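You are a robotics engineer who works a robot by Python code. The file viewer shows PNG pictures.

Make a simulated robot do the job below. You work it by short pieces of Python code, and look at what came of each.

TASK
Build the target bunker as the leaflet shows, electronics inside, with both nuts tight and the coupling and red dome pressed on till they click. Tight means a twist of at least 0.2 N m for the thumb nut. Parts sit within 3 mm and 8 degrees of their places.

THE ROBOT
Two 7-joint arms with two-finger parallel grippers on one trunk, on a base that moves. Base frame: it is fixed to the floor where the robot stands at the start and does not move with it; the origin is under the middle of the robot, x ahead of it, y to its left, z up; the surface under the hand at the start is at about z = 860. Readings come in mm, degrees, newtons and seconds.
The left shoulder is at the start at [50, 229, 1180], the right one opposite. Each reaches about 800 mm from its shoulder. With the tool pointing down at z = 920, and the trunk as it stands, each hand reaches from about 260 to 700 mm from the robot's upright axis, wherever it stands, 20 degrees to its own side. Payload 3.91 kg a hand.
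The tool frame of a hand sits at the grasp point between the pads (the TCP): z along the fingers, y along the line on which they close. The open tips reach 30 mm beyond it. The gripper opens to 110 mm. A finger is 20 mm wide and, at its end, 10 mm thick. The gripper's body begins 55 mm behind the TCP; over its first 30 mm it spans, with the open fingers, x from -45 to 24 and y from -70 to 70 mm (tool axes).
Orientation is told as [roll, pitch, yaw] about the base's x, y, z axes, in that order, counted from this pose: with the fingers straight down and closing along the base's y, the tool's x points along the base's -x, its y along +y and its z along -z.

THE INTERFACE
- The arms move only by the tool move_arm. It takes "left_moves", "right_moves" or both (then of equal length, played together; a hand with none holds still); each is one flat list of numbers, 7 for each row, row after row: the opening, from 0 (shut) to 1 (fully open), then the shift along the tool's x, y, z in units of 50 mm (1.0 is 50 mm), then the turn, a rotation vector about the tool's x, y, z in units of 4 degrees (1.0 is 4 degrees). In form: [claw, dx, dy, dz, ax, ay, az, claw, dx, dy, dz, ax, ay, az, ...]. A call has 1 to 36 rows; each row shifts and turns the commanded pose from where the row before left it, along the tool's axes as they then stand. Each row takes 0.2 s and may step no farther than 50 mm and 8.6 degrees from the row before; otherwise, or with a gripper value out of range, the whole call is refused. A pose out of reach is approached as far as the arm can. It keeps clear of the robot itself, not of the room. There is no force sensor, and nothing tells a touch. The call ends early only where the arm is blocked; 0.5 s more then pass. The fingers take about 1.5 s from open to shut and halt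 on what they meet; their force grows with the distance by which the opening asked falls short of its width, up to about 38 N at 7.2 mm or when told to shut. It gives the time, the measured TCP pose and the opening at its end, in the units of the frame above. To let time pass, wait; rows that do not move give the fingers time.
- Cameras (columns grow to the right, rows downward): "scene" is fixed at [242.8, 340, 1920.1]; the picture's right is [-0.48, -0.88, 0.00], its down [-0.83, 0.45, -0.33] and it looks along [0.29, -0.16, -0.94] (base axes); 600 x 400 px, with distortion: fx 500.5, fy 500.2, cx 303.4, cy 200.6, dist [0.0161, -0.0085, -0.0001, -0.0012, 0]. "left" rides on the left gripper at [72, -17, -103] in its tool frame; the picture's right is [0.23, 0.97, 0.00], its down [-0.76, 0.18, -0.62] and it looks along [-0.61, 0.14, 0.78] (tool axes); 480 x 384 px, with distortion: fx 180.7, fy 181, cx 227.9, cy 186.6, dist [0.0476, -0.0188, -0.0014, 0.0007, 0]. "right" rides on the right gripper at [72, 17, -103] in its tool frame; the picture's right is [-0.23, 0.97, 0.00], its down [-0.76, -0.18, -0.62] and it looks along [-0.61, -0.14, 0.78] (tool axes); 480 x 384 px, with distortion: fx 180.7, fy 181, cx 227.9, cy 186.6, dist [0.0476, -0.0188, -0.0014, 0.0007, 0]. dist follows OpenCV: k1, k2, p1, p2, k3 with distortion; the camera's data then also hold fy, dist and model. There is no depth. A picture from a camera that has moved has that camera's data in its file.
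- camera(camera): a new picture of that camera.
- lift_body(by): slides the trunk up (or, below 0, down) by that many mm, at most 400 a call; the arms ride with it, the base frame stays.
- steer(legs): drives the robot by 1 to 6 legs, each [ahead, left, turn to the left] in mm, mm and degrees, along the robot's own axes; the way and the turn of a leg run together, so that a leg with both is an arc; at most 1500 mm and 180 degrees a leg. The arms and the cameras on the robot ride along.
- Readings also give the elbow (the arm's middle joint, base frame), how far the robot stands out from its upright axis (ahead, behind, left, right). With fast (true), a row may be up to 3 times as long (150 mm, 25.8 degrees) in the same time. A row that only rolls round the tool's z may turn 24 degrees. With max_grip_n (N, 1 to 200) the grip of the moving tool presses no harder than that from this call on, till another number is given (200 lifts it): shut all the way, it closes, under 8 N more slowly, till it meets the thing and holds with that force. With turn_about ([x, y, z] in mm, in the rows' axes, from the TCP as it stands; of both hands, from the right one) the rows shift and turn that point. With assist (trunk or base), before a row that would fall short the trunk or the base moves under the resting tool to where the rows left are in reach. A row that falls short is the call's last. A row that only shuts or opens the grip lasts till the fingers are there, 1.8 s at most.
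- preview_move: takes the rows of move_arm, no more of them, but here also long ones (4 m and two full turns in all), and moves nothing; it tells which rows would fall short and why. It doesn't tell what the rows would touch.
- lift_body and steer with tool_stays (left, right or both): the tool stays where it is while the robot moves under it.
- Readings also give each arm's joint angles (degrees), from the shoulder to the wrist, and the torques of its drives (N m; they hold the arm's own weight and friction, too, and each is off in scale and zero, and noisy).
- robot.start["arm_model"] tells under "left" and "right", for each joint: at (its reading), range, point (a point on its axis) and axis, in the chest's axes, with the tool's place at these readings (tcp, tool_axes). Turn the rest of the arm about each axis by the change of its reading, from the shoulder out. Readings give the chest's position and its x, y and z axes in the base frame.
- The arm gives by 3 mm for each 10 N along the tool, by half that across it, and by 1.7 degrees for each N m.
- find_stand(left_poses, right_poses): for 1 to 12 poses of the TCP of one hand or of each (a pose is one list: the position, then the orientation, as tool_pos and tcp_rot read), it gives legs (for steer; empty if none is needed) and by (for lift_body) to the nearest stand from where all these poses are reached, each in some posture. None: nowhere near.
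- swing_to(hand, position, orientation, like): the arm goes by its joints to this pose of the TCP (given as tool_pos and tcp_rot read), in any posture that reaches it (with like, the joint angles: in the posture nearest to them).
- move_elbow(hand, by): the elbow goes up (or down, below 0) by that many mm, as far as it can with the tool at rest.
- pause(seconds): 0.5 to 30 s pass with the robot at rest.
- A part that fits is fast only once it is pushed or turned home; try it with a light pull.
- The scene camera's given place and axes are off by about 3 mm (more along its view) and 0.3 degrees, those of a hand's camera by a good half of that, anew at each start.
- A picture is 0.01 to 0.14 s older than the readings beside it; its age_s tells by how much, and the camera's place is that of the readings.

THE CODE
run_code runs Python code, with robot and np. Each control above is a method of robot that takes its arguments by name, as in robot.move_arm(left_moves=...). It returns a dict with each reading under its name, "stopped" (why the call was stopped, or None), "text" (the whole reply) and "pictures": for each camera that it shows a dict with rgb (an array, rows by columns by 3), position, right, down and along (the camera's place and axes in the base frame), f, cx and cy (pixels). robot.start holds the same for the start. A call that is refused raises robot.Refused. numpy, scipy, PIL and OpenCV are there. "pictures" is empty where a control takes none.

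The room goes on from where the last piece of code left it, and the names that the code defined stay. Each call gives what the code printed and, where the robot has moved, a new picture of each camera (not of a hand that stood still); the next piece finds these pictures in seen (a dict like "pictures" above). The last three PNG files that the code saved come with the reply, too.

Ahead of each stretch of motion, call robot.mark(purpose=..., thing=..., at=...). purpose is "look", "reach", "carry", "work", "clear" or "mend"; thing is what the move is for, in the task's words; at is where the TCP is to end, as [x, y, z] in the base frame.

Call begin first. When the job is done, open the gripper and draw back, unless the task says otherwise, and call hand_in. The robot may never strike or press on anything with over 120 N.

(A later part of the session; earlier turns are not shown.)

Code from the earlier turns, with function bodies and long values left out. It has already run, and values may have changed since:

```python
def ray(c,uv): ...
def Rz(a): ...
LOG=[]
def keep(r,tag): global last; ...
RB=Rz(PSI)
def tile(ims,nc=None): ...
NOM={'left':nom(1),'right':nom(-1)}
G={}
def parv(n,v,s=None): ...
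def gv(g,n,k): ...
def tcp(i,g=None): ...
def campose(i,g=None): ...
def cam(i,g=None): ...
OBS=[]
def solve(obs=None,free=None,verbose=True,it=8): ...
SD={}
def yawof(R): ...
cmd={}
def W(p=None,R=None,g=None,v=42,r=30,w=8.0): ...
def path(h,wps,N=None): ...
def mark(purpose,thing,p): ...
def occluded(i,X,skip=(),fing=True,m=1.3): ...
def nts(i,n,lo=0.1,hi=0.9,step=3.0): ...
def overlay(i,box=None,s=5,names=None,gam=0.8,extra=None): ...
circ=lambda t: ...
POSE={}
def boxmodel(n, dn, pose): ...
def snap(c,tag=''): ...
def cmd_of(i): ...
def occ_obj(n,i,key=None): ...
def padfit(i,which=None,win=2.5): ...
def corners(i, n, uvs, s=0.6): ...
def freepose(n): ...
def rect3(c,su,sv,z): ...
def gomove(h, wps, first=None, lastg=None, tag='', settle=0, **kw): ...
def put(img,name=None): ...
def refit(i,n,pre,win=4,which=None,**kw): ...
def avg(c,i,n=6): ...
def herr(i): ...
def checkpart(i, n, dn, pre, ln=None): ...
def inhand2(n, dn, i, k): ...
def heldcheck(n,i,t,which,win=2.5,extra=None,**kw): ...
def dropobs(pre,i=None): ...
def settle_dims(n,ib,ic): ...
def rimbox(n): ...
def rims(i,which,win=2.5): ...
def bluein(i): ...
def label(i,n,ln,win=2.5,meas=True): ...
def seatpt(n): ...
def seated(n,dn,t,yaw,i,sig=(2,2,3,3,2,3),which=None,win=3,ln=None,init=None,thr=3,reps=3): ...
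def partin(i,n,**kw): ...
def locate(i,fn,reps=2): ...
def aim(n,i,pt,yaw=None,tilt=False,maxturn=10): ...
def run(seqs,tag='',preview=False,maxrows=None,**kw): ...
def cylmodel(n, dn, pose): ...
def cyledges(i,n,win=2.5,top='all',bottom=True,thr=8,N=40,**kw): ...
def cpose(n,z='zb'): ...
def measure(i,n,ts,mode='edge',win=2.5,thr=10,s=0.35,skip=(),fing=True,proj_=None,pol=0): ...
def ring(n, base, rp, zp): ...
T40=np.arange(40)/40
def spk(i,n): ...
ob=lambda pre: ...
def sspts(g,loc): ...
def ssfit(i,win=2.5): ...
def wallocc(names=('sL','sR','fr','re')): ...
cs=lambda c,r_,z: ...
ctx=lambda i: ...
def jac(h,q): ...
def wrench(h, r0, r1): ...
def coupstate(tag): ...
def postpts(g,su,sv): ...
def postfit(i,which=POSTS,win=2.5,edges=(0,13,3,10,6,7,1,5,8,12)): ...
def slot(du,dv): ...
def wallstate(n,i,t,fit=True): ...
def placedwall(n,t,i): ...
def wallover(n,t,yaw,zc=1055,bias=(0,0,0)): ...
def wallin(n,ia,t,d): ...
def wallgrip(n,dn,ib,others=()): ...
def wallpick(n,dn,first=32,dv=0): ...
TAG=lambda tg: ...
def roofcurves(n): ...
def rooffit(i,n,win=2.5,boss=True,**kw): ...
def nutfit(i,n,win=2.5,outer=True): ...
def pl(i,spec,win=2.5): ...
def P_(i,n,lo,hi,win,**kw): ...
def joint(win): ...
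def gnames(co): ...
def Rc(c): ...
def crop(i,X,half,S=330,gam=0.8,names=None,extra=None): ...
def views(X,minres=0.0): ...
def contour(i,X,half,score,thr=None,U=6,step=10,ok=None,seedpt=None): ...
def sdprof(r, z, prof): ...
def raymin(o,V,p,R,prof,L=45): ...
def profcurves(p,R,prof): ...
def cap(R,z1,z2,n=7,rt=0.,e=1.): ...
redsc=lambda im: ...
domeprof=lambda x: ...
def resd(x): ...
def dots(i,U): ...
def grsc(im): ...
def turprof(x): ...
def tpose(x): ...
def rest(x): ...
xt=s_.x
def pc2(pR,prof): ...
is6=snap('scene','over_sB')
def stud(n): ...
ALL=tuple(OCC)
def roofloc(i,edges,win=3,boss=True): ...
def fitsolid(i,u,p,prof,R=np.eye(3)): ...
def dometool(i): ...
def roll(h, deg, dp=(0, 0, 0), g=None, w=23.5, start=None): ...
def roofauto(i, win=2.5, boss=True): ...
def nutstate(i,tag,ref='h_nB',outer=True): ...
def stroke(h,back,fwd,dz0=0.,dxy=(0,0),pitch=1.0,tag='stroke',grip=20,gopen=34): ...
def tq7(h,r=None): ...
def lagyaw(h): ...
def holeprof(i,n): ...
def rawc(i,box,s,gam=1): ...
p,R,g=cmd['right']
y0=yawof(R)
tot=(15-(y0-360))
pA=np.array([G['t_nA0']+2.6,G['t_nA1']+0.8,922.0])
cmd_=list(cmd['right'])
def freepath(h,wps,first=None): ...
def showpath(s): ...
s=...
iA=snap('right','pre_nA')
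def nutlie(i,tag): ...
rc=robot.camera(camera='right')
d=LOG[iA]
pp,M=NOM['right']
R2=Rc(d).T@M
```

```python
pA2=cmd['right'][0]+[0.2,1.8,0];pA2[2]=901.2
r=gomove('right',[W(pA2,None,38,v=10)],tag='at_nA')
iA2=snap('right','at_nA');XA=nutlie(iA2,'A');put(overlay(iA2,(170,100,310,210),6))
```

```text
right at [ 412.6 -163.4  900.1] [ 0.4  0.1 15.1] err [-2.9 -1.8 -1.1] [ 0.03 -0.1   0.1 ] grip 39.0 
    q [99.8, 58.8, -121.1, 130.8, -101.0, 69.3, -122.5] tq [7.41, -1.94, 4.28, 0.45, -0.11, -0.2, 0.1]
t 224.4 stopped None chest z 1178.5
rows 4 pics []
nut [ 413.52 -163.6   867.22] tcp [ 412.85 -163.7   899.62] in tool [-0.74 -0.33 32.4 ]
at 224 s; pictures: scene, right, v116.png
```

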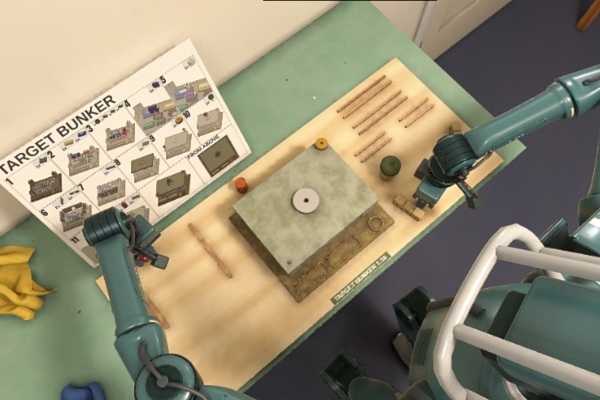

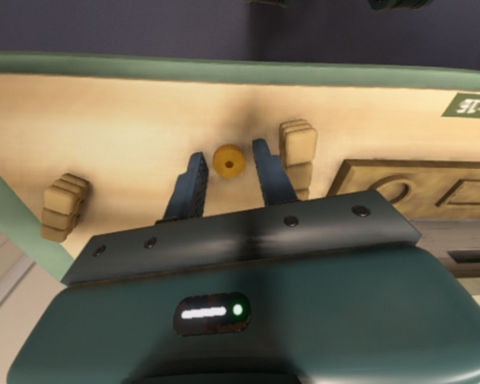

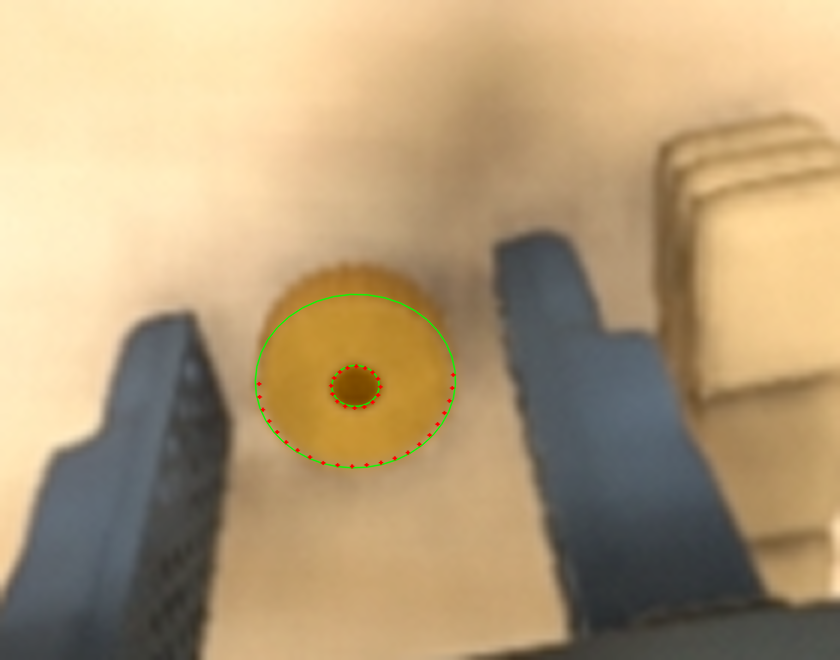

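```python
p,R,g=cmd['right']
pF=np.array([477.2+2.6,171.4+0.6,1002.0]);RF=R@Rz(-45)
mark('carry','thumb nut',pF)
s=freepath('right',[W(p+[2,0,55],R@Rz(-3),0,v=30,r=25),W([436,-60,1012],R@Rz(-18),0,v=45,r=45),W(pF+[0,0,10],RF,0,v=45,r=8),W(pF,RF,0,v=10)],0);showpath(s)
r=run({'right':s},'over_sF',maxrows=22,max_grip_n=200);print([l for l in r['text'].split('\n') if 'allow' in l])
iF=snap('right','over_sF');isF=snap('scene','over_sF')
parv('h_nA',[-0.74,0,32.4,0,0,0],[1,0.4,0.6,0.5,0.7,0.01])
XF=nutstate(iF,'A',ref='h_nA')
put(overlay(iF,(0,0,480,260),4,names=['sFL_top']))
```

```text
[ 416. -162.  901.] 15 g0 | [ 416. -162.  916.] 16 g0 | [ 417. -160.  944.] 17 g0 | [ 423. -134.  971.] 22 g0 | [429. -96. 992.] 28 g0 | [ 437.  -56. 1007.] 33 g0 | [ 445.  -14. 1012.] 38 g0 | [ 453.   29. 1012.] 43 g0 | [ 461.   71. 1012.] 48 g0 | [ 469.  114. 1012.] 53 g0 | [ 477.  157. 1012.] 58 g0 | [ 480.  172. 1006.] 60 g0 | [ 480.  172. 1002.] 60 g0
right at [ 475.4  171.2 1000.3] [ 0.2 -0.3 60.1] err [-4.4 -0.8 -1.7] [ 0.03 -0.28  0.1 ] grip 24.0 
    q [101.3, -4.6, -100.6, 84.4, -77.4, 79.5, -153.4] tq [12.07, 1.46, 6.05, -1.18, -0.06, -0.09, 0.08]
t 227.9 stopped None chest z 1181.6
rows 13 pics []
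["right joints allow a turn about the tool's z of: [310.0, -20.0]"]
127 tcp [475.31 170.11 999.75] sd [0.2, 0.2, 0.31] rpy [ 0.2  -0.25 60.17] nut [475.96 171.17 966.52] in hand [-1.11 -0.16 33.23] herr [-4.49 -1.89 -2.25]
at 228 s; pictures: scene, right, v117.png
```

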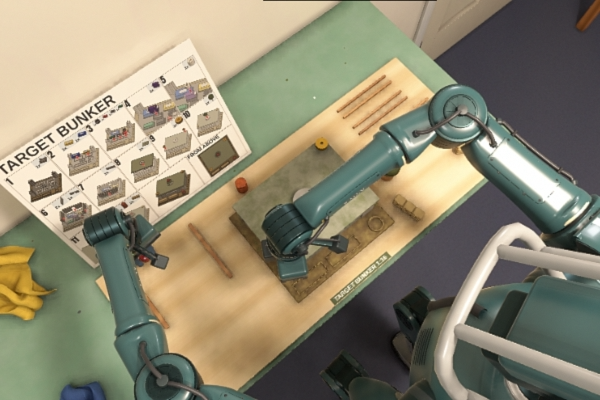

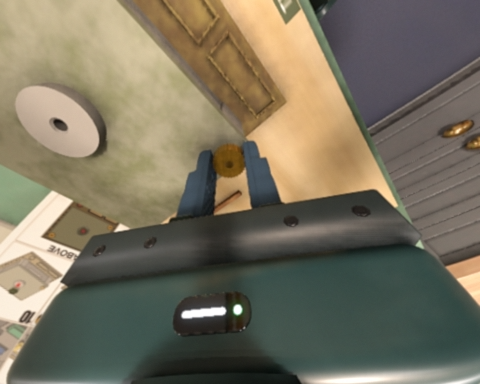

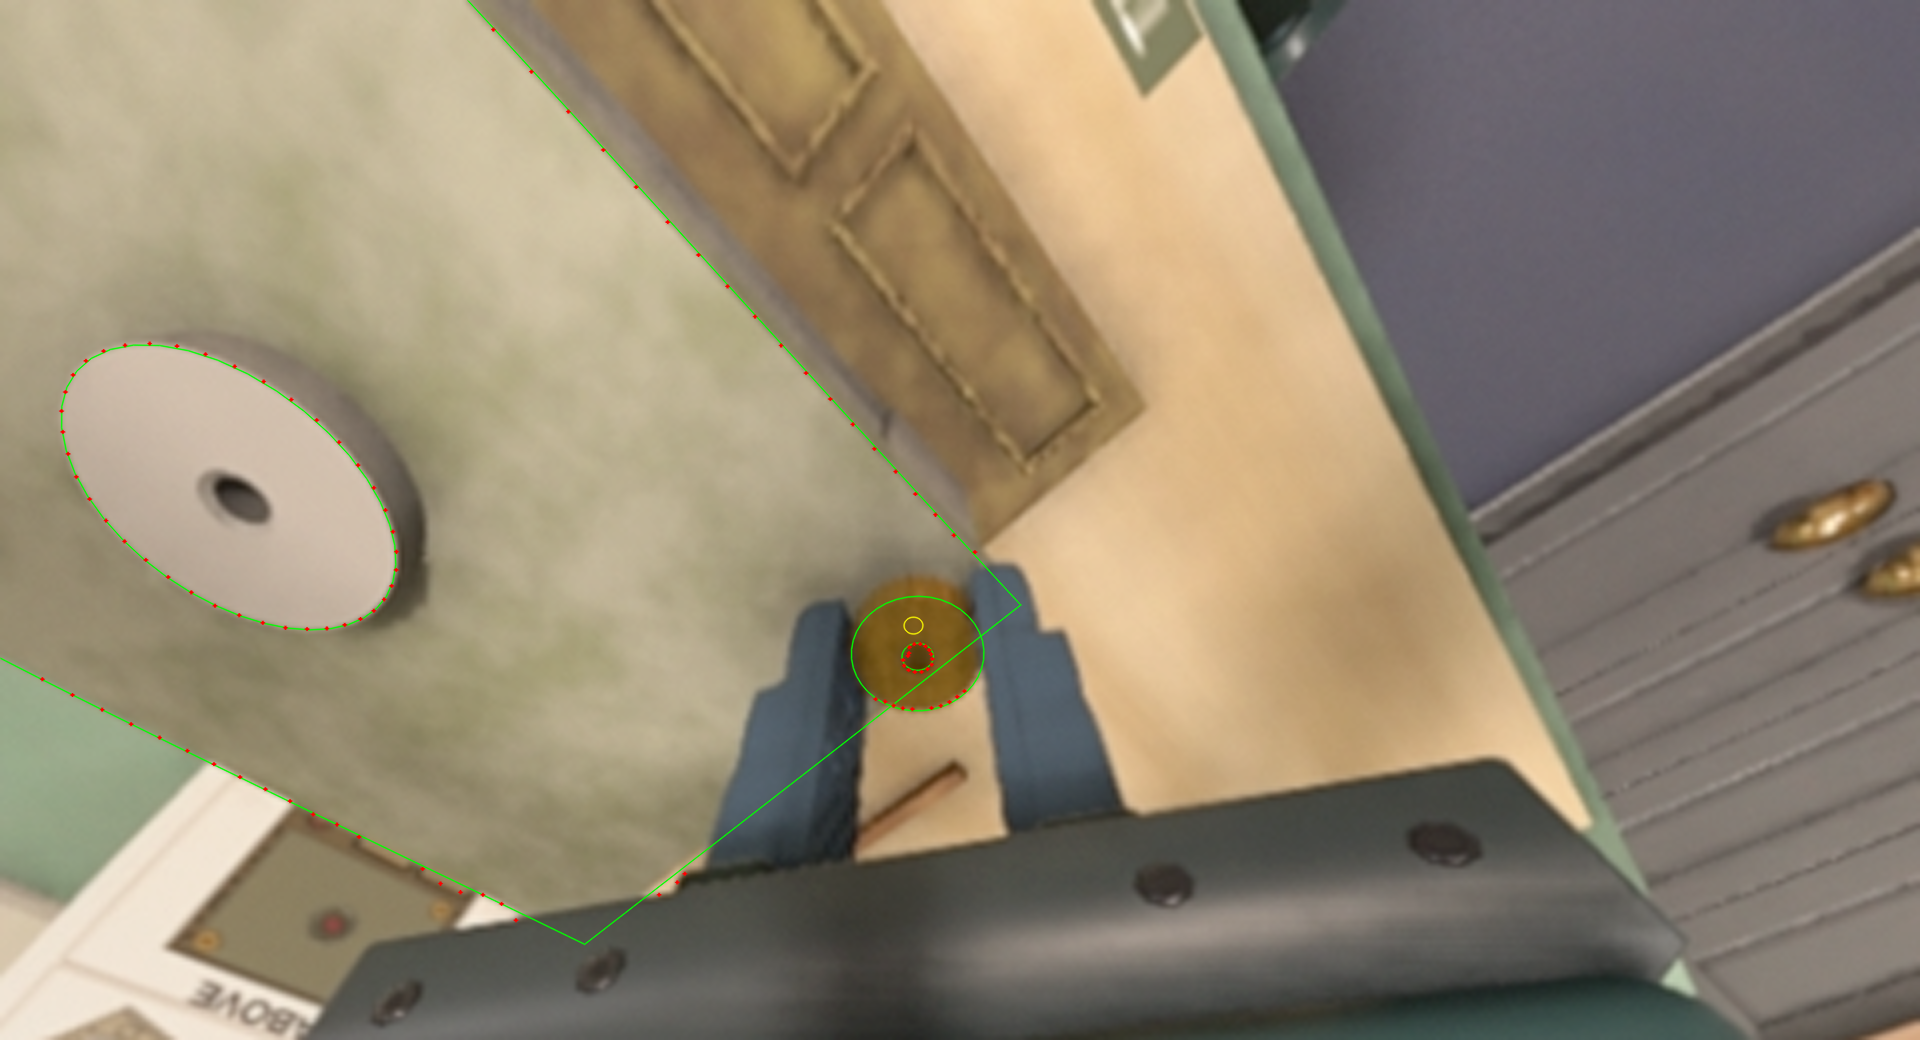

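```python
z_old=gv(G,'z_roof',6).copy()
iS=[i for i in range(len(LOG)) if LOG[i]['tag']=='twistB' and LOG[i]['cam']=='scene'][0]
def scene_roof(i,edges):
    n=f'roofS{i}';parv('z_'+n+'_',z_old,[2,2,0.01,0.01,0.01,1]);boxmodel(n,'d_roof',freepose('z_'+n+'_'));roofcurves(n)
    for rep in range(2):
        for e,lo,hi in edges: measure(i,f'{n}_{e}',nts(i,f'{n}_{e}',lo,hi,4),'edge',1.5,4,s=0.4,skip=ALL)
        solve(obs=[o for o in OBS if o['n'].startswith(n)],free=['z_'+n+'_'],verbose=False)
    return gv(G,'z_'+n+'_',6).round(2)
E=[('t1',.3,.97),('t3',.03,.97),('t0',.03,.7)]
print(scene_roof(is6,E),scene_roof(iS,E))
for rep in range(2):
    measure(iF,'plate_t2',nts(iF,'plate_t2',.4,.98,4),'edge',2.5,5,s=.5,skip=ALL);measure(iF,'plate_t3',nts(iF,'plate_t3',.02,.2,4),'edge',2.5,5,s=.5,skip=ALL)
    solve(obs=[o for o in OBS if o['i']==iF],free=[f'i{iF}_',f'h_nA_{iF}_'],verbose=True)
print(POSE[f'nA_{iF}'][0](G,iF)[0].round(2));put(overlay(iF,(120,0,320,200),6))
```

```text
[ 5.5029e+02  6.7500e+01  9.4342e+02 -0.0000e+00 -1.0000e-02 -2.9000e-01] [ 5.5008e+02  6.7530e+01  9.4342e+02 -0.0000e+00 -1.0000e-02 -3.4000e-01]
img 127 right 131 med px 0.22 rms 0.49 [-0.77 -0.64 -0.03 -0.07  0.05  0.02]
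img 127 right 131 med px 0.22 rms 0.49 [-0.77 -0.64 -0.03 -0.07  0.05  0.02]
[475.87 171.14 966.56]
at 228 s; pictures: v118.png
```

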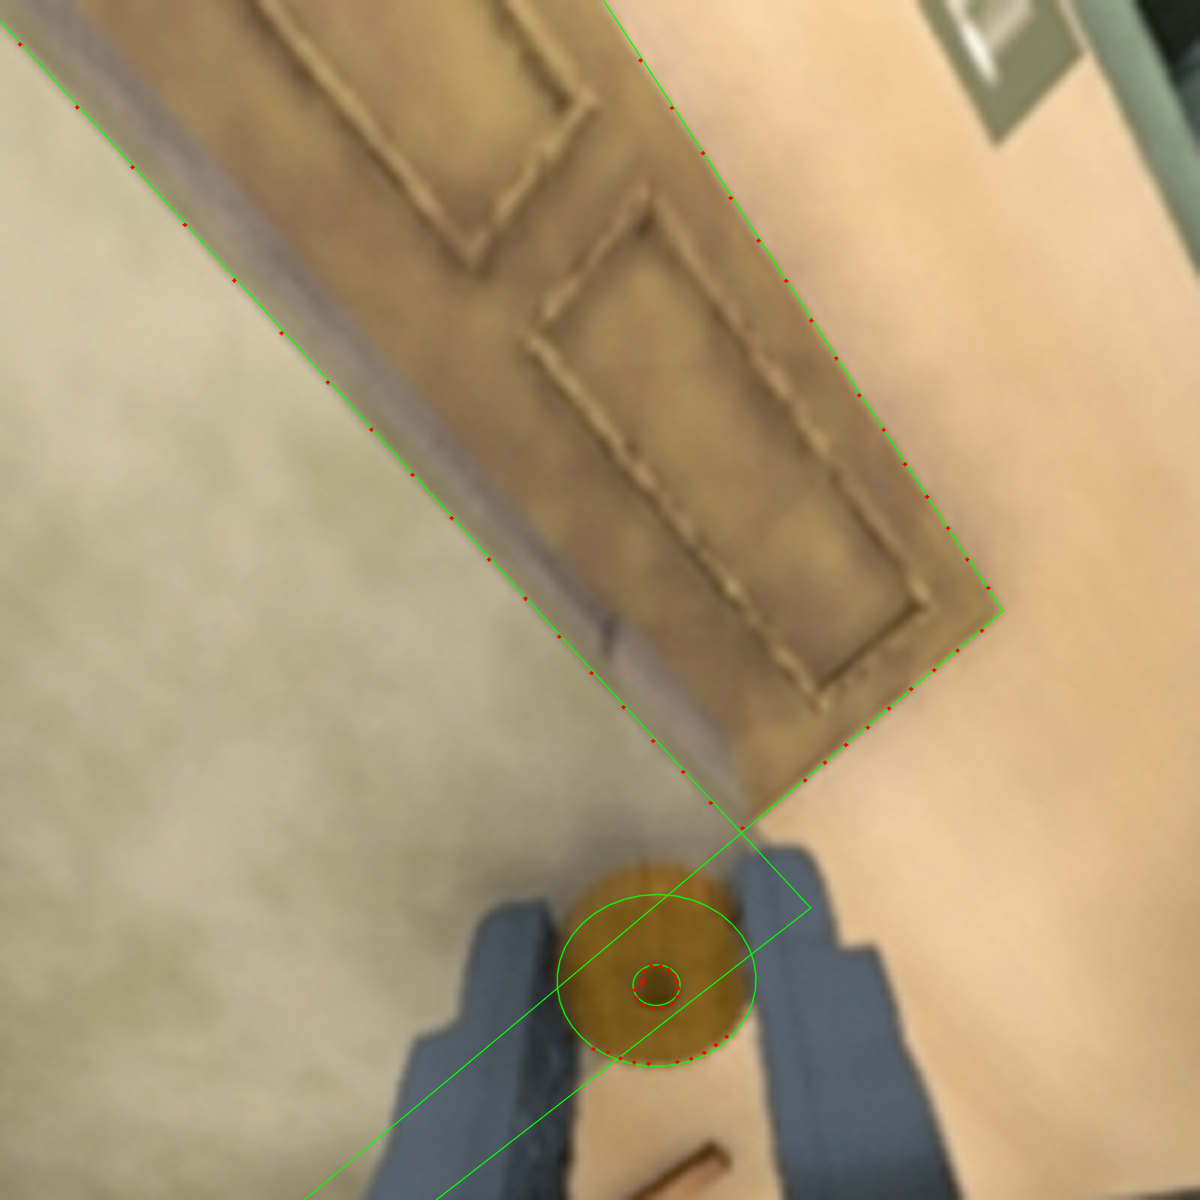

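```python
p,R,g=cmd['right'];q=p+[1.3,0.2,-0.3];q2=q.copy();q2[2]=992.6
r0=last
r=run({'right':[(q,R,0.)]+[(q+(q2-q)*x,R,0.) for x in (0.15,0.4,0.65,0.87,1)]},'on_sF');print(wrench('right',r0,r))
i_=snap('right','on_sF');nutstate(i_,'A',ref='h_nA');put(tile([overlay(i_,(0,0,480,260),2),overlay(i_,(200,130,260,190),8)],2))
```

```text
right at [476.9 171.2 991.3] [ 0.1 -0.3 60.2] err [-4.2 -1.  -1.3] [-0.02 -0.36  0.2 ] grip 24.0 
    q [100.4, -4.9, -101.3, 83.8, -78.0, 78.9, -153.6] tq [11.19, 0.85, 5.35, -0.96, -0.03, -0.12, 0.08]
t 229.4 stopped None chest z 1181.7
rows 6 pics []
[-0.3  0.4 -2.6]
129 tcp [476.86 170.79 991.42] sd [0.2, 0.2, 0.3] rpy [ 0.25 -0.26 60.17] nut [477.46 171.91 958.11] in hand [-1.12 -0.11 33.32] herr [-4.24 -1.41 -1.18]
at 229 s; pictures: scene, right, v119.png
```

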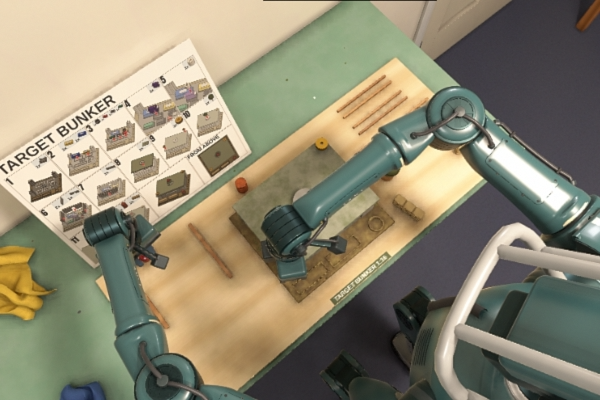

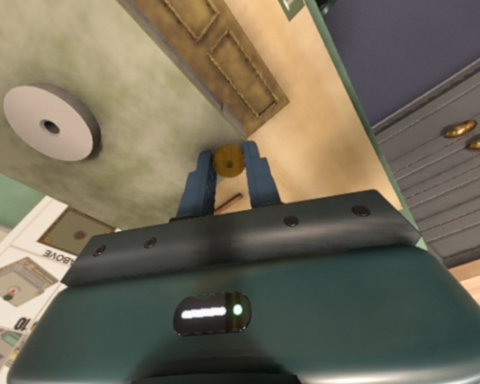

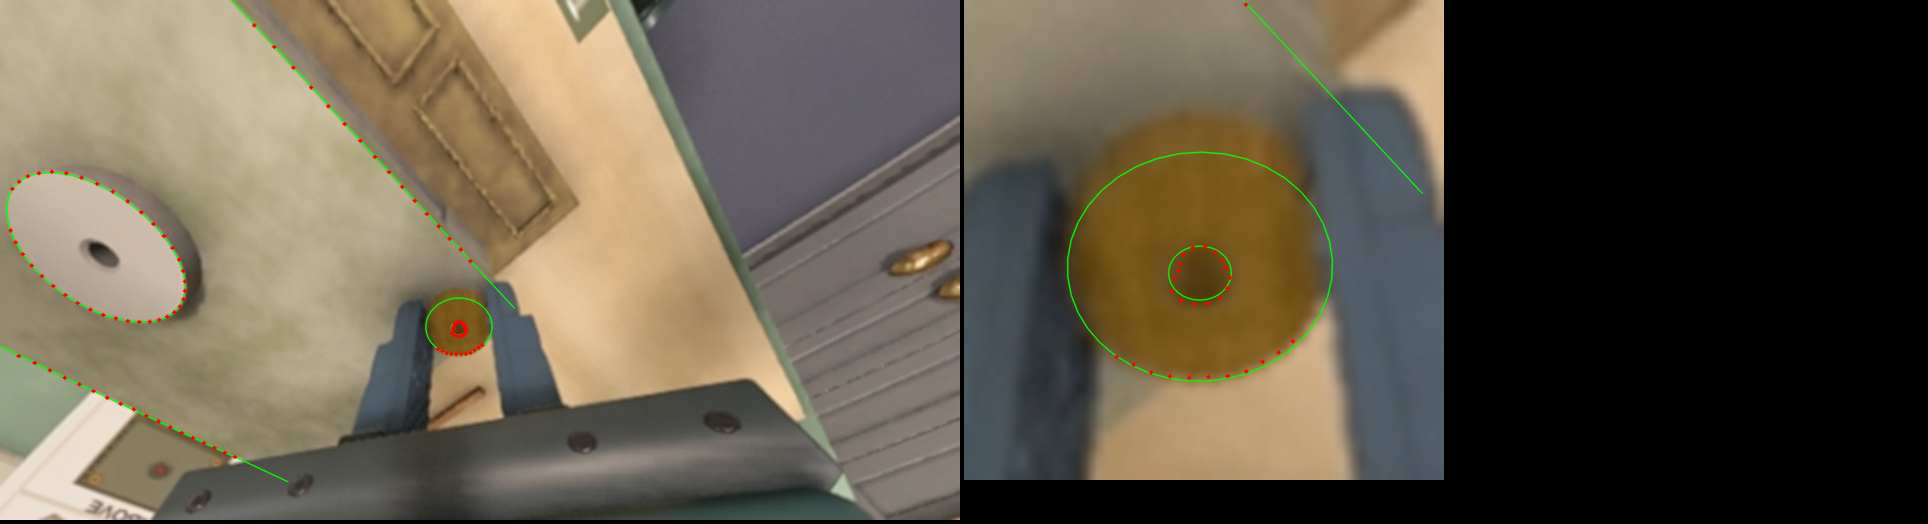

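```python
mark('work','thumb nut',cmd['right'][0])
s=roll('right',70,(0.1,0.1,-0.9));s=roll('right',320,(0.4,0.7,-1.7))
r=run({'right':s},'turnA1');print([l for l in r['text'].split('\n') if 'allow' in l])
i_=snap('right','turnA1');nutstate(i_,'A',ref='h_nA');put(tile([overlay(i_,(0,0,480,260),2),overlay(i_,(200,130,260,190),8)],2))
```

```text
right at [477.7 170.7 991.1] [-0.2 -0.5 99.8] err [-3.8 -2.2  0.2] [ 0.2  -0.41 -0.2 ] grip 24.0 
    q [121.5, -13.7, -124.1, 83.8, -48.3, 58.1, 155.6] tq [10.3, 2.56, 3.2, -3.66, -0.14, -0.58, 0.1]
t 232.8 stopped None chest z 1180.0
rows 15 pics []
["right joints allow a turn about the tool's z of: [20.0, -340.0]"]
130 tcp [477.26 170.58 990.66] sd [0.14, 0.12, 0.21] rpy [-0.14 -0.44 99.91] nut [477.29 171.94 957.59] in hand [-1.08 -0.18 33.08] herr [-4.24 -2.32 -0.24]
at 233 s; pictures: scene, right, v120.png
```

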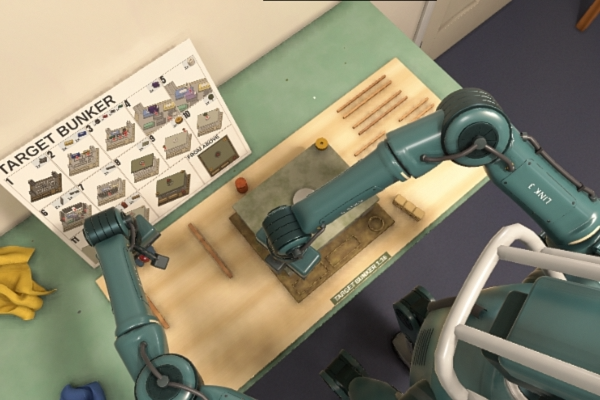

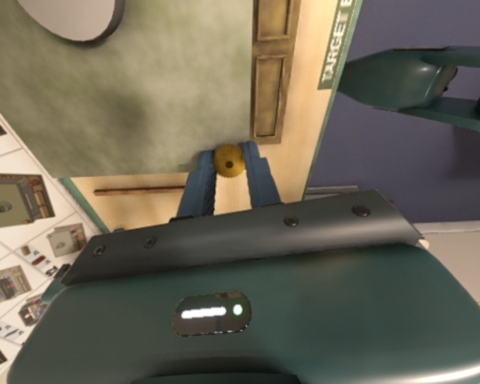

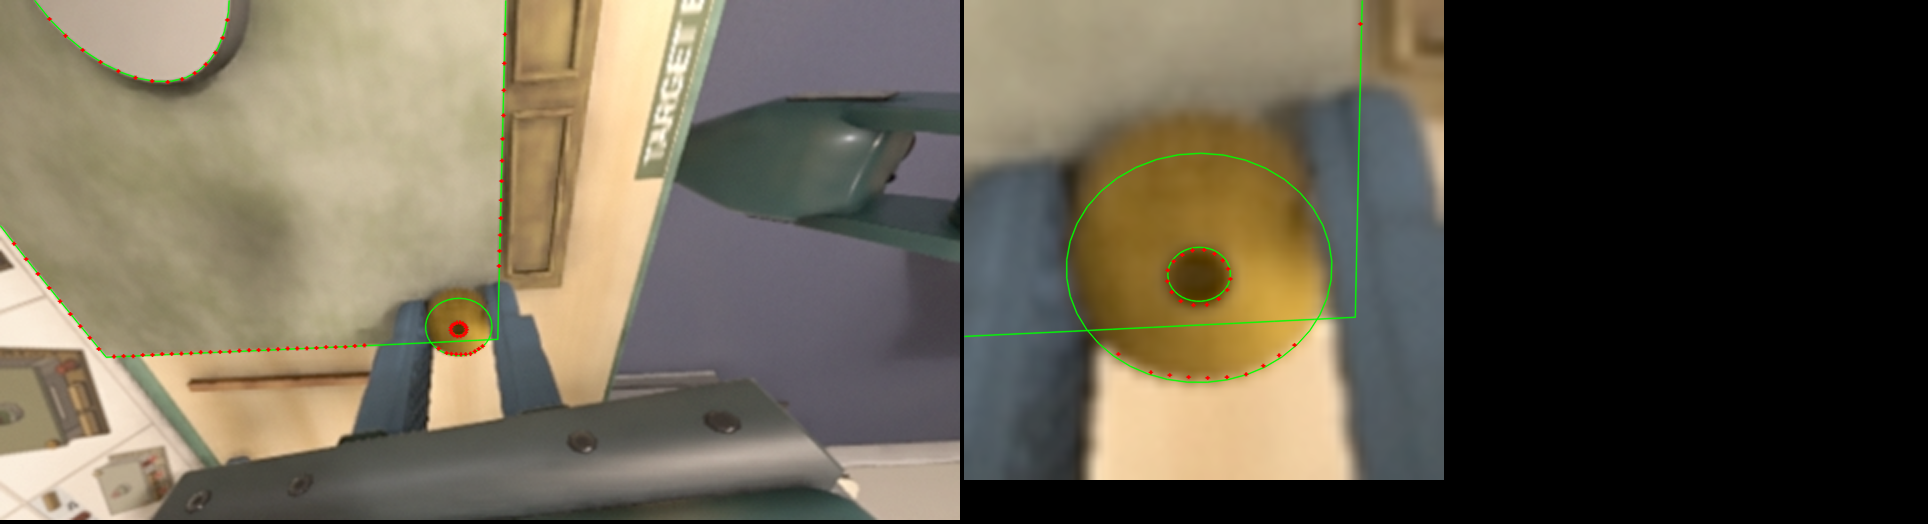

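```python
r=stroke('right',330,335,dz0=1.8,dxy=(0.0,0.5))
i_=snap('right','strokeA2');X1=nutstate(i_,'A',ref='h_nA');ims=[overlay(i_,(200,130,260,190),8)]
if X1[2]<957.5 and tq7('right')<0.2 and not r['stopped']:
    r=stroke('right',335,335,dz0=0.1)
    i_=snap('right','strokeA3');X1=nutstate(i_,'A',ref='h_nA');ims+=[overlay(i_,(200,130,260,190),8)]
put(tile(ims,2))
```

```text
right at [478.6 170.2 988.5] [ 0.  -0.4 95.1] err [-2.9 -3.2 -3.3] [ 0.07 -0.27  0.1 ] grip 24.8 
    q [120.8, -13.4, -123.7, 83.9, -49.4, 58.3, 161.0] tq [11.74, 4.68, 2.97, -4.15, -0.31, 0.11, 0.05]
t 241.1 stopped None chest z 1180.5
rows 33 pics []
["right joints allow a turn about the tool's z of: [20.0, -340.0]"]
131 tcp [477.23 171.1  989.25] sd [0.14, 0.13, 0.21] rpy [ 0.   -0.35 95.15] nut [477.35 172.24 956.24] in hand [-0.93 -0.22 33.02] herr [-4.27 -2.3  -2.52]
right at [476.5 171.3 987.7] [ 0.  -0.3 94.8] err [-5.  -2.1 -3.2] [-0.03 -0.27 -0.2 ] grip 24.7 
    q [120.4, -13.4, -123.4, 83.6, -49.6, 58.9, 161.3] tq [11.09, 3.31, 3.9, -4.21, -0.15, -0.7, 0.09]
t 249.3 stopped None chest z 1180.8
rows 34 pics []
["right joints allow a turn about the tool's z of: [20.0, -340.0]"]
132 tcp [477.24 170.72 988.27] sd [0.14, 0.13, 0.21] rpy [ 0.13 -0.3  94.81] nut [477.17 171.91 955.66] in hand [-1.02 -0.1  32.61] herr [-4.26 -2.68 -2.67]
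at 249 s; pictures: scene, right, v121.png
```

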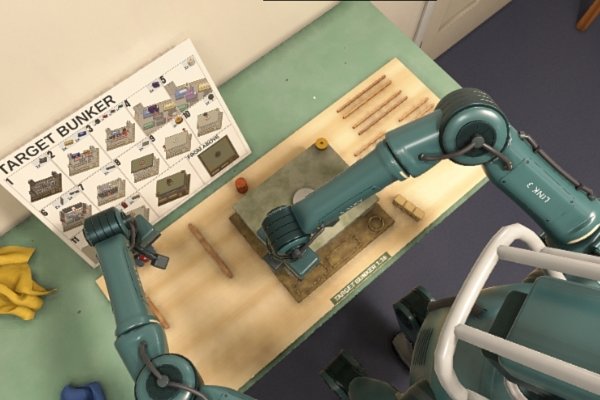

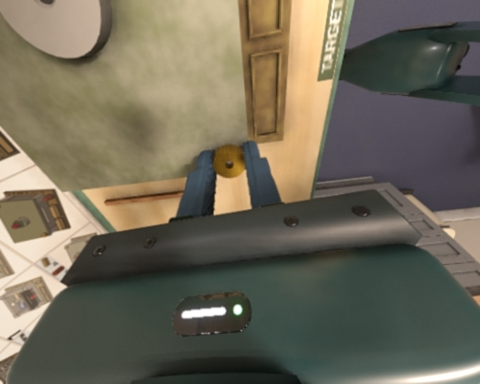

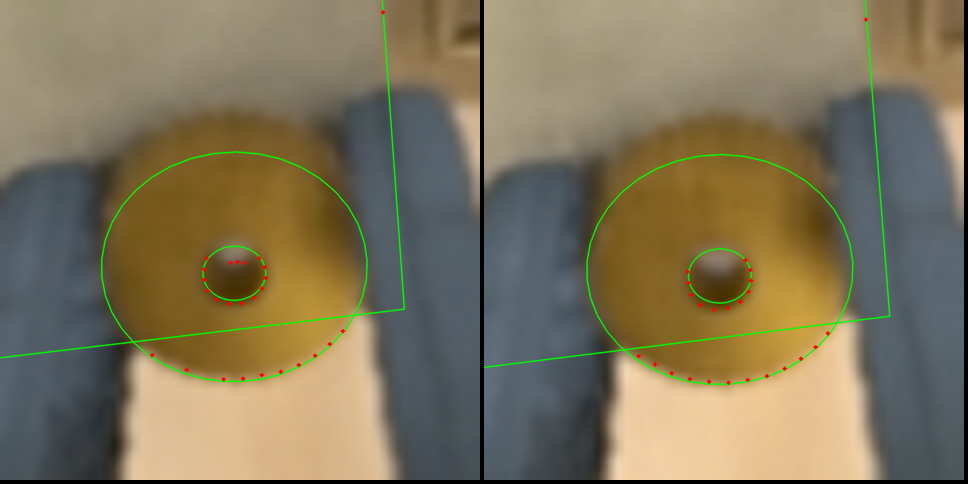

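```python
r=stroke('right',335,335,dz0=0.3,dxy=(0.2,0.6))
i_=snap('right','strokeA4');X1=nutstate(i_,'A',ref='h_nA');put(overlay(i_,(200,130,260,190),8))
```

```text
right at [478.5 170.2 988.3] [-0.1 -0.2 94.8] err [-3.2 -3.8 -2. ] [-0.12 -0.38 -0.2 ] grip 24.5 
    q [119.3, -12.7, -122.3, 83.7, -51.8, 59.8, 162.3] tq [11.2, 2.57, 3.4, -3.77, -0.16, -0.62, 0.08]
t 257.8 stopped None chest z 1181.0
rows 34 pics []
["right joints allow a turn about the tool's z of: [20.0, -340.0]"]
133 tcp [477.2  170.47 987.54] sd [0.14, 0.13, 0.21] rpy [-1.000e-02 -2.200e-01  9.489e+01] nut [477.18 171.62 955.15] in hand [-1.02 -0.07 32.39] herr [-4.5  -3.53 -2.77]
at 258 s; pictures: scene, v122.png
```

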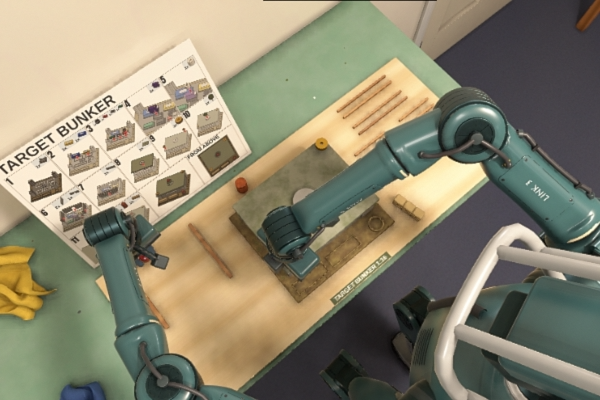

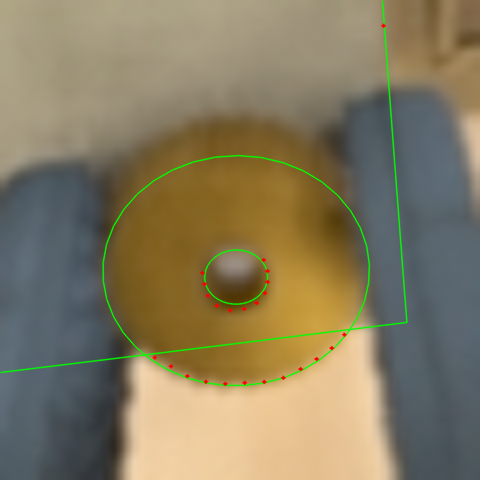

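```python
p,R,g=cmd['right'];s=[(p,R,34/110)];s+=roll('right',-335,(0,0,0.2),start=s[-1]);s+=[(s[-1][0],s[-1][1],0.)];s+=roll('right',40,w=10,start=s[-1])
r=run({'right':s},'twistA',max_grip_n=200);T=[(tq7('right'),round(lagyaw('right'),2))]
n=0
while tq7('right')<0.22 and n<4:
    r=run({'right':roll('right',70,(0,0,-0.15),w=16)},'twistA');T.append((tq7('right'),round(lagyaw('right'),2)));n+=1
print(T)
i_=snap('right','twistA');X1=nutstate(i_,'A',ref='h_nA');put(overlay(i_,(200,130,260,190),8))
```

```text
right at [479.6 171.4 986.4] [ 0.2 -0.2 30.3] err [-2.1 -2.6 -4.1] [-0.06 -0.37  0.3 ] grip 24.1 
    q [97.2, -4.4, -98.2, 83.7, -81.9, 81.8, -123.2] tq [11.79, -0.04, 5.06, -1.41, 0.07, 0.15, 0.1]
t 263.4 stopped None chest z 1180.7
rows 23 pics []
right at [479.3 170.6 987.9] [  0.2   0.1 -39.7] err [-2.4 -3.4 -2.5] [-0.11 -0.35  0.3 ] grip 24.1 
    q [100.3, -5.0, -101.4, 83.6, -78.2, 79.0, -53.9] tq [11.73, -0.26, 5.58, -1.52, -0.02, -0.9, 0.12]
t 264.9 stopped None chest z 1177.6
rows 6 pics []
right at [477.6 171.6 988. ] [-1.000e-01  6.000e-01 -1.097e+02] err [-4.1 -2.4 -2.2] [ 0.27 -0.41  0.3 ] grip 24.2 
    q [104.7, -5.9, -106.3, 83.9, -72.9, 73.9, 15.1] tq [10.28, 0.48, 4.61, -2.15, 0.02, -0.22, 0.29]
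t 266.4 stopped None chest z 1179.9
rows 6 pics []
[(0.1, np.float64(0.3)), (0.12, np.float64(0.3)), (0.29, np.float64(0.3))]
134 tcp [477.74 172.35 986.84] sd [0.19, 0.21, 0.24] rpy [  -0.11    0.62 -109.72] nut [477.51 171.78 956.41] in hand [-9.400e-01  3.000e-02  3.042e+01] herr [-3.96 -1.65 -3.37]
at 266 s; pictures: scene, right, v123.png
```

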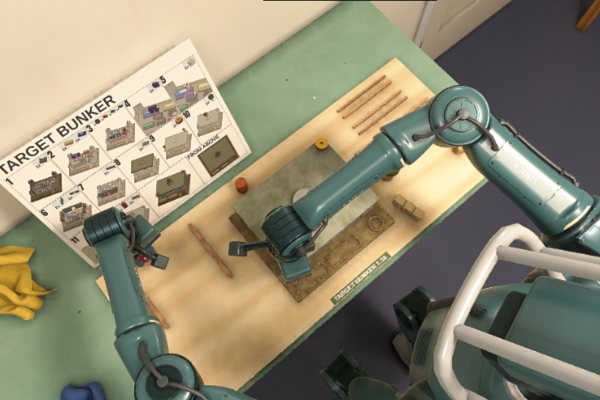

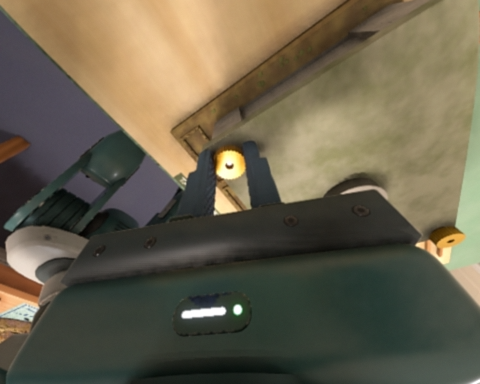

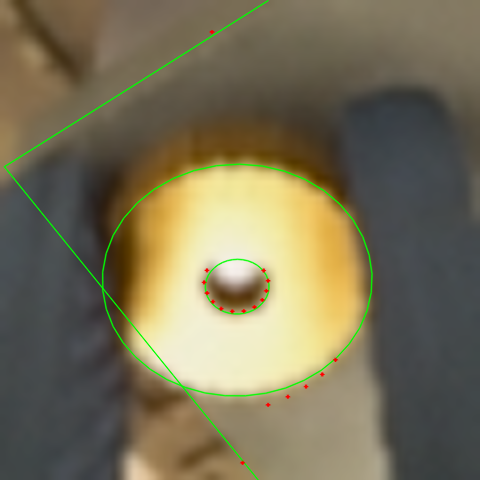

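```python
T=[]
r=run({'right':roll('right',20,w=8)},'twistA');T.append((tq7('right'),round(lagyaw('right'),2)))
print(T)
```

```text
right at [478.1 171.8 988. ] [  -0.2    0.3 -129.2] err [-3.6 -2.2 -2.2] [ 0.03 -0.34  0.8 ] grip 24.7 
    q [105.9, -6.4, -107.6, 83.7, -71.4, 72.9, 34.2] tq [10.87, 1.94, 4.5, -1.55, 0.53, 0.16, 0.42]
t 267.5 stopped None chest z 1179.9
rows 4 pics []
[(0.42, np.float64(0.8))]
at 268 s; pictures: scene, right
```

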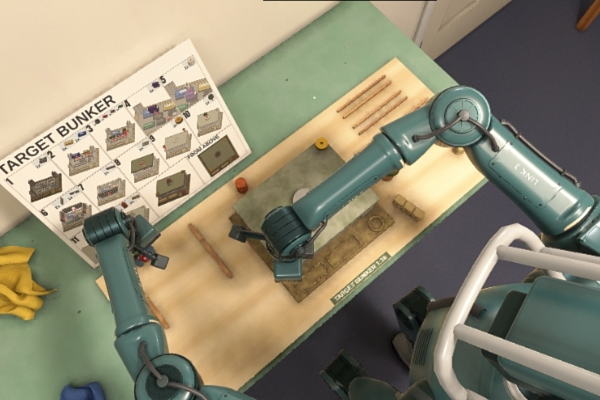

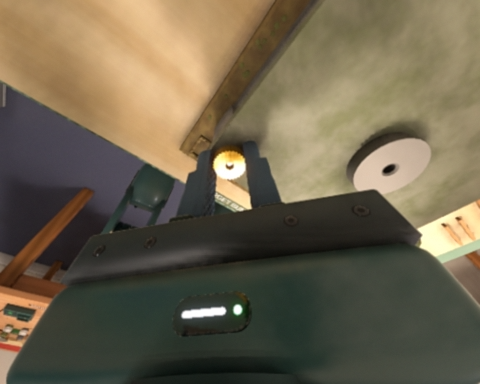

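```python
parv('f_tur',[xt[0],xt[1],xt[2],0,0,0],[3,3,3,3,3,0.001]);parv('d_tur',[22.1,11.5],[1,0.001]);parv('tu_',[8.0,3.5,31.0,25.5],[2,0.5,3,2]);cylmodel('turT','d_tur',freepose('f_tur'))
def turcurves(n):
    ring(n+'_s',n,'d_tur0','tu_0');ring(n+'_p',n,'tu_1','tu_2');ring(n+'_q',n,'tu_1','tu_3')
turcurves('turT')
def turfit(i,n,win=2.5,peg=True,lim=0.25):
    p,R=POSE[n][0](G,i);o=R.T@(campose(i)[0]-p);face=(circ(T40)@o-22)/np.linalg.norm(o)
    measure(i,n+'_s',T40[face>lim],'line',win,3,skip=(n,),s=0.35)
    measure(i,n+'_b',T40[face>lim*0.8],'edge',win,5,skip=(n,),s=0.4)
TI=(43,85,74,77,48,73,51,37,54)
for rep in range(3):
    for i in TI: turfit(i,'turT',3 if rep==0 else 2)
    solve(obs=ob('turT'),free=['f_tur','d_tur','tu_'],verbose=rep==2)
print(gv(G,'f_tur',6).round(2),[round(SD[f'f_tur{k}'],2) for k in range(5)],gv(G,'d_tur',2),gv(G,'tu_',4))
put(tile([crop(i,[506,-133,925],38,S=480,names=['turT_p','turT_q']) for i in TI+(7,76)],4))
```

```text
img 37 right 28 med px 0.49 rms 0.86 [ 0.38 -0.65  0.34 -0.01 -0.   -0.  ]
img 43 right 28 med px 0.46 rms 0.68 [ 0.47 -0.09  0.27 -0.05  0.01 -0.02]
img 48 right 26 med px 0.68 rms 0.93 [ 1.17  0.54 -0.25 -0.14 -0.06 -0.04]
img 51 right 23 med px 0.36 rms 0.72 [ 0.78 -0.35  0.02 -0.   -0.01  0.  ]
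img 54 right 21 med px 0.36 rms 0.46 [ 0.15 -0.18 -0.15  0.07  0.01 -0.04]
img 73 right 22 med px 0.56 rms 0.67 [-0.17  0.31  0.21  0.01 -0.    0.04]
img 74 right 24 med px 0.34 rms 0.83 [ 0.39  0.12  0.33  0.04 -0.01  0.08]
img 77 right 24 med px 0.36 rms 0.64 [-0.79  0.08  0.17 -0.08 -0.01  0.03]
img 85 right 24 med px 0.26 rms 0.78 [ 1.66 -0.79 -0.34 -0.01 -0.02 -0.01]
[ 5.0621e+02 -1.3353e+02  9.1144e+02  1.4300e+00 -1.5000e-01  0.0000e+00] [np.float64(0.24), np.float64(0.21), np.float64(0.22), np.float64(0.5), np.float64(0.66)] [22.92749311 11.5       ] [ 8.62282334  3.5        31.         25.5       ]
Traceback (most recent call last):
  File "code139", line 14, in <module>
    put(tile([crop(i,[506,-133,925],38,S=480,names=['turT_p','turT_q']) for i in TI+(7,76)],4))
        ~~~~^^^^^^^^^^^^^^^^^^^^^^^^^^^^^^^^^^^^^^^^^^^^^^^^^^^^^^^^^^^^^^^^^^^^^^^^^^^^^^^^^^
  File "code9", line 8, in tile
    nc=nc or len(ims); H=max(i.shape[0] for i in ims);W=max(i.shape[1] for i in ims)
                         ~~~^^^^^^^^^^^^^^^^^^^^^^^^^
  File "code9", line 8, in <genexpr>
    nc=nc or len(ims); H=max(i.shape[0] for i in ims);W=max(i.shape[1] for i in ims)
                             ^^^^^^^
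AttributeError: 'NoneType' object has no attribute 'shape'
at 268 s; pictures: none, as the robot has not moved
```

```python
put(tile([x for x in [crop(i,[506,-133,925],38,S=480,names=['turT_p','turT_q']) for i in TI+(7,76)] if x is not None],4))
```

```text
at 268 s; pictures: v124.png
```

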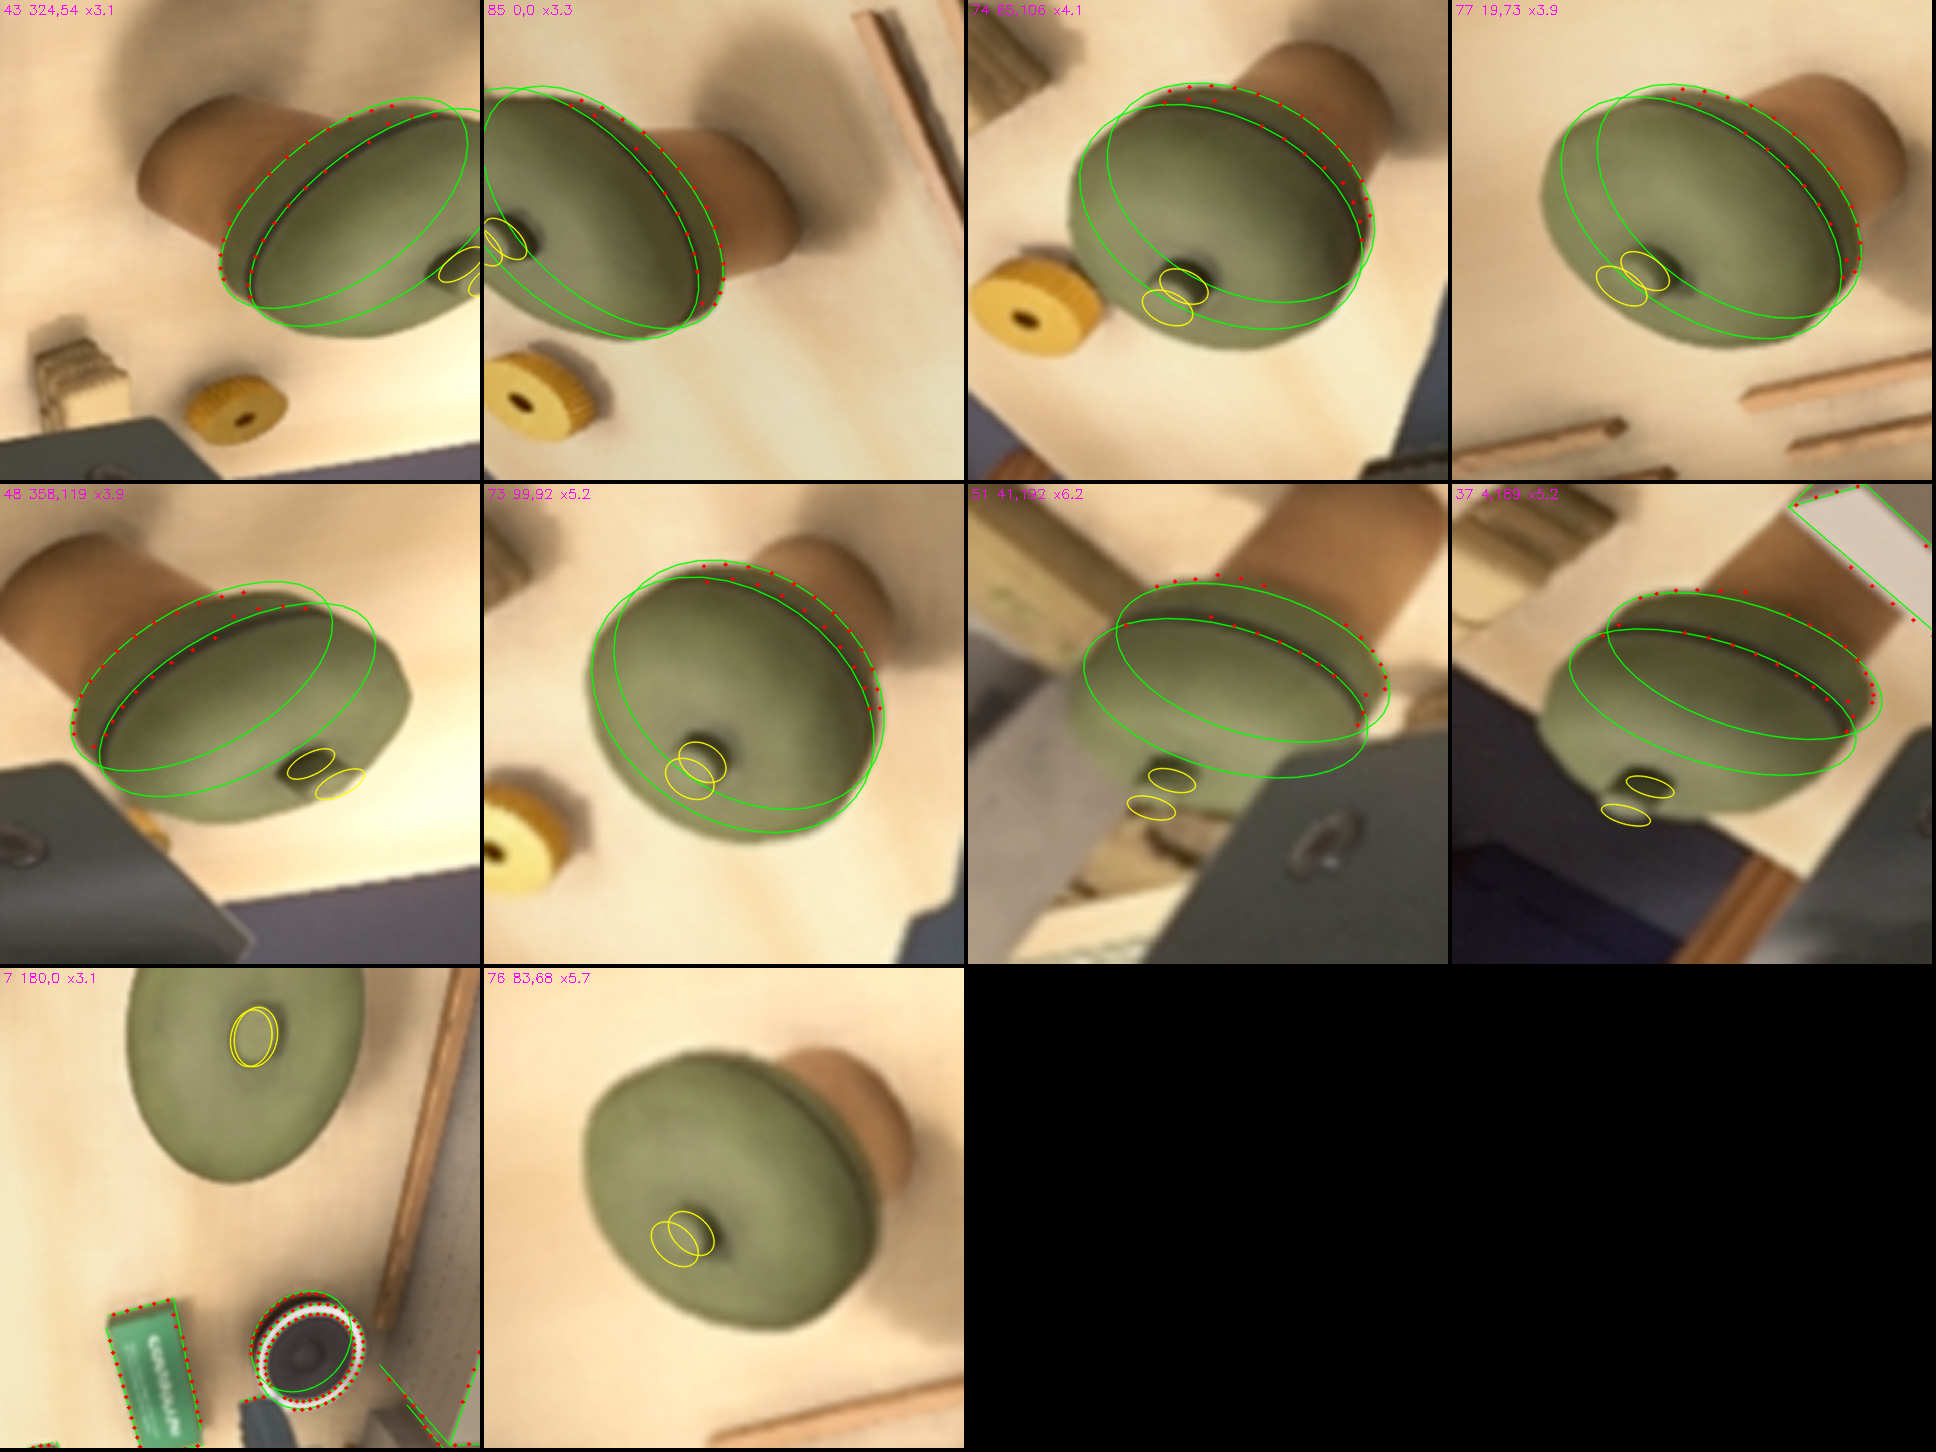

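```python
p,R,g=cmd['right'];y0=yawof(R);print(y0)
pT=np.array([506.1+3.0,-133.7+1.3,968.0]);RTu=R@Rz(y0+45)
mark('reach','turret',pT)
s=freepath('right',[W(p+[0,0,32],R@Rz(-10),40,v=18,r=10),W([500,-100,1015],R@Rz((y0+45)*0.88),60,v=42,r=35),W(pT,RTu,60,v=26)],38);showpath(s)
r=run({'right':s},'pre_tur',maxrows=20,max_grip_n=200)
iT=snap('right','pre_tur')
TP=turprof([22.1,11.5,25.5,3.5,30.0])
def turlie(i,z=911.0,X=None):
    X=X if X is not None else [506.1,-133.7,z+15];u=contour(i,X,34,grsc,step=8)
    ok=~occluded(i,np.array([cam(i)['position']+v*np.linalg.norm(np.array(X)-cam(i)['position']) for v in ray(cam(i),u)]),skip=ALL)
    u=u[ok];xy,e=fitsolid(i,u,[X[0],X[1],z],TP);p,R=tcp(i);print('turret',xy.round(2),round(e,2),'in tool',(R.T@(np.r_[xy,z]-p)).round(2))
    return xy,crop(i,[*xy,z+15],40,S=700,extra=profcurves(np.r_[xy,z],np.eye(3),[TP[k] for k in(0,1,-2,-1)])+dots(i,u))
xyT,im=turlie(iT);put(im)
```

```text
-129.9993661186985
[482. 174. 990.] -130 g38 | [482. 174. 999.] -127 g39 | [ 482.  174. 1015.] -122 g40 | [ 483.  151. 1022.] -115 g42 | [ 485.  120. 1021.] -107 g44 | [ 487.   88. 1020.] -100 g46 | [ 490.   56. 1019.] -92 g49 | [ 492.   25. 1018.] -85 g51 | [ 494.   -7. 1017.] -77 g53 | [ 496.  -39. 1017.] -70 g56 | [ 498.  -70. 1016.] -62 g58 | [ 501.  -98. 1007.] -55 g60 | [ 505. -116.  992.] -50 g60 | [ 508. -127.  976.] -47 g60 | [ 509. -132.  968.] -45 g60
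right at [ 506.2 -134.2  964.4] [  0.1   0.4 -45. ] err [-2.9 -1.8 -3.6] [ 0.02 -0.09 -0.  ] grip 60.2 
    q [102.8, 47.9, -110.5, 112.7, -85.9, 76.4, -72.2] tq [10.72, -1.58, 6.13, -1.1, 0.05, -0.08, 0.08]
t 271.2 stopped None chest z 1180.3
rows 15 pics []
turret [ 506.72 -133.46] 0.09 in tool [-0.52  1.08 53.86]
at 271 s; pictures: scene, right, v125.png
```

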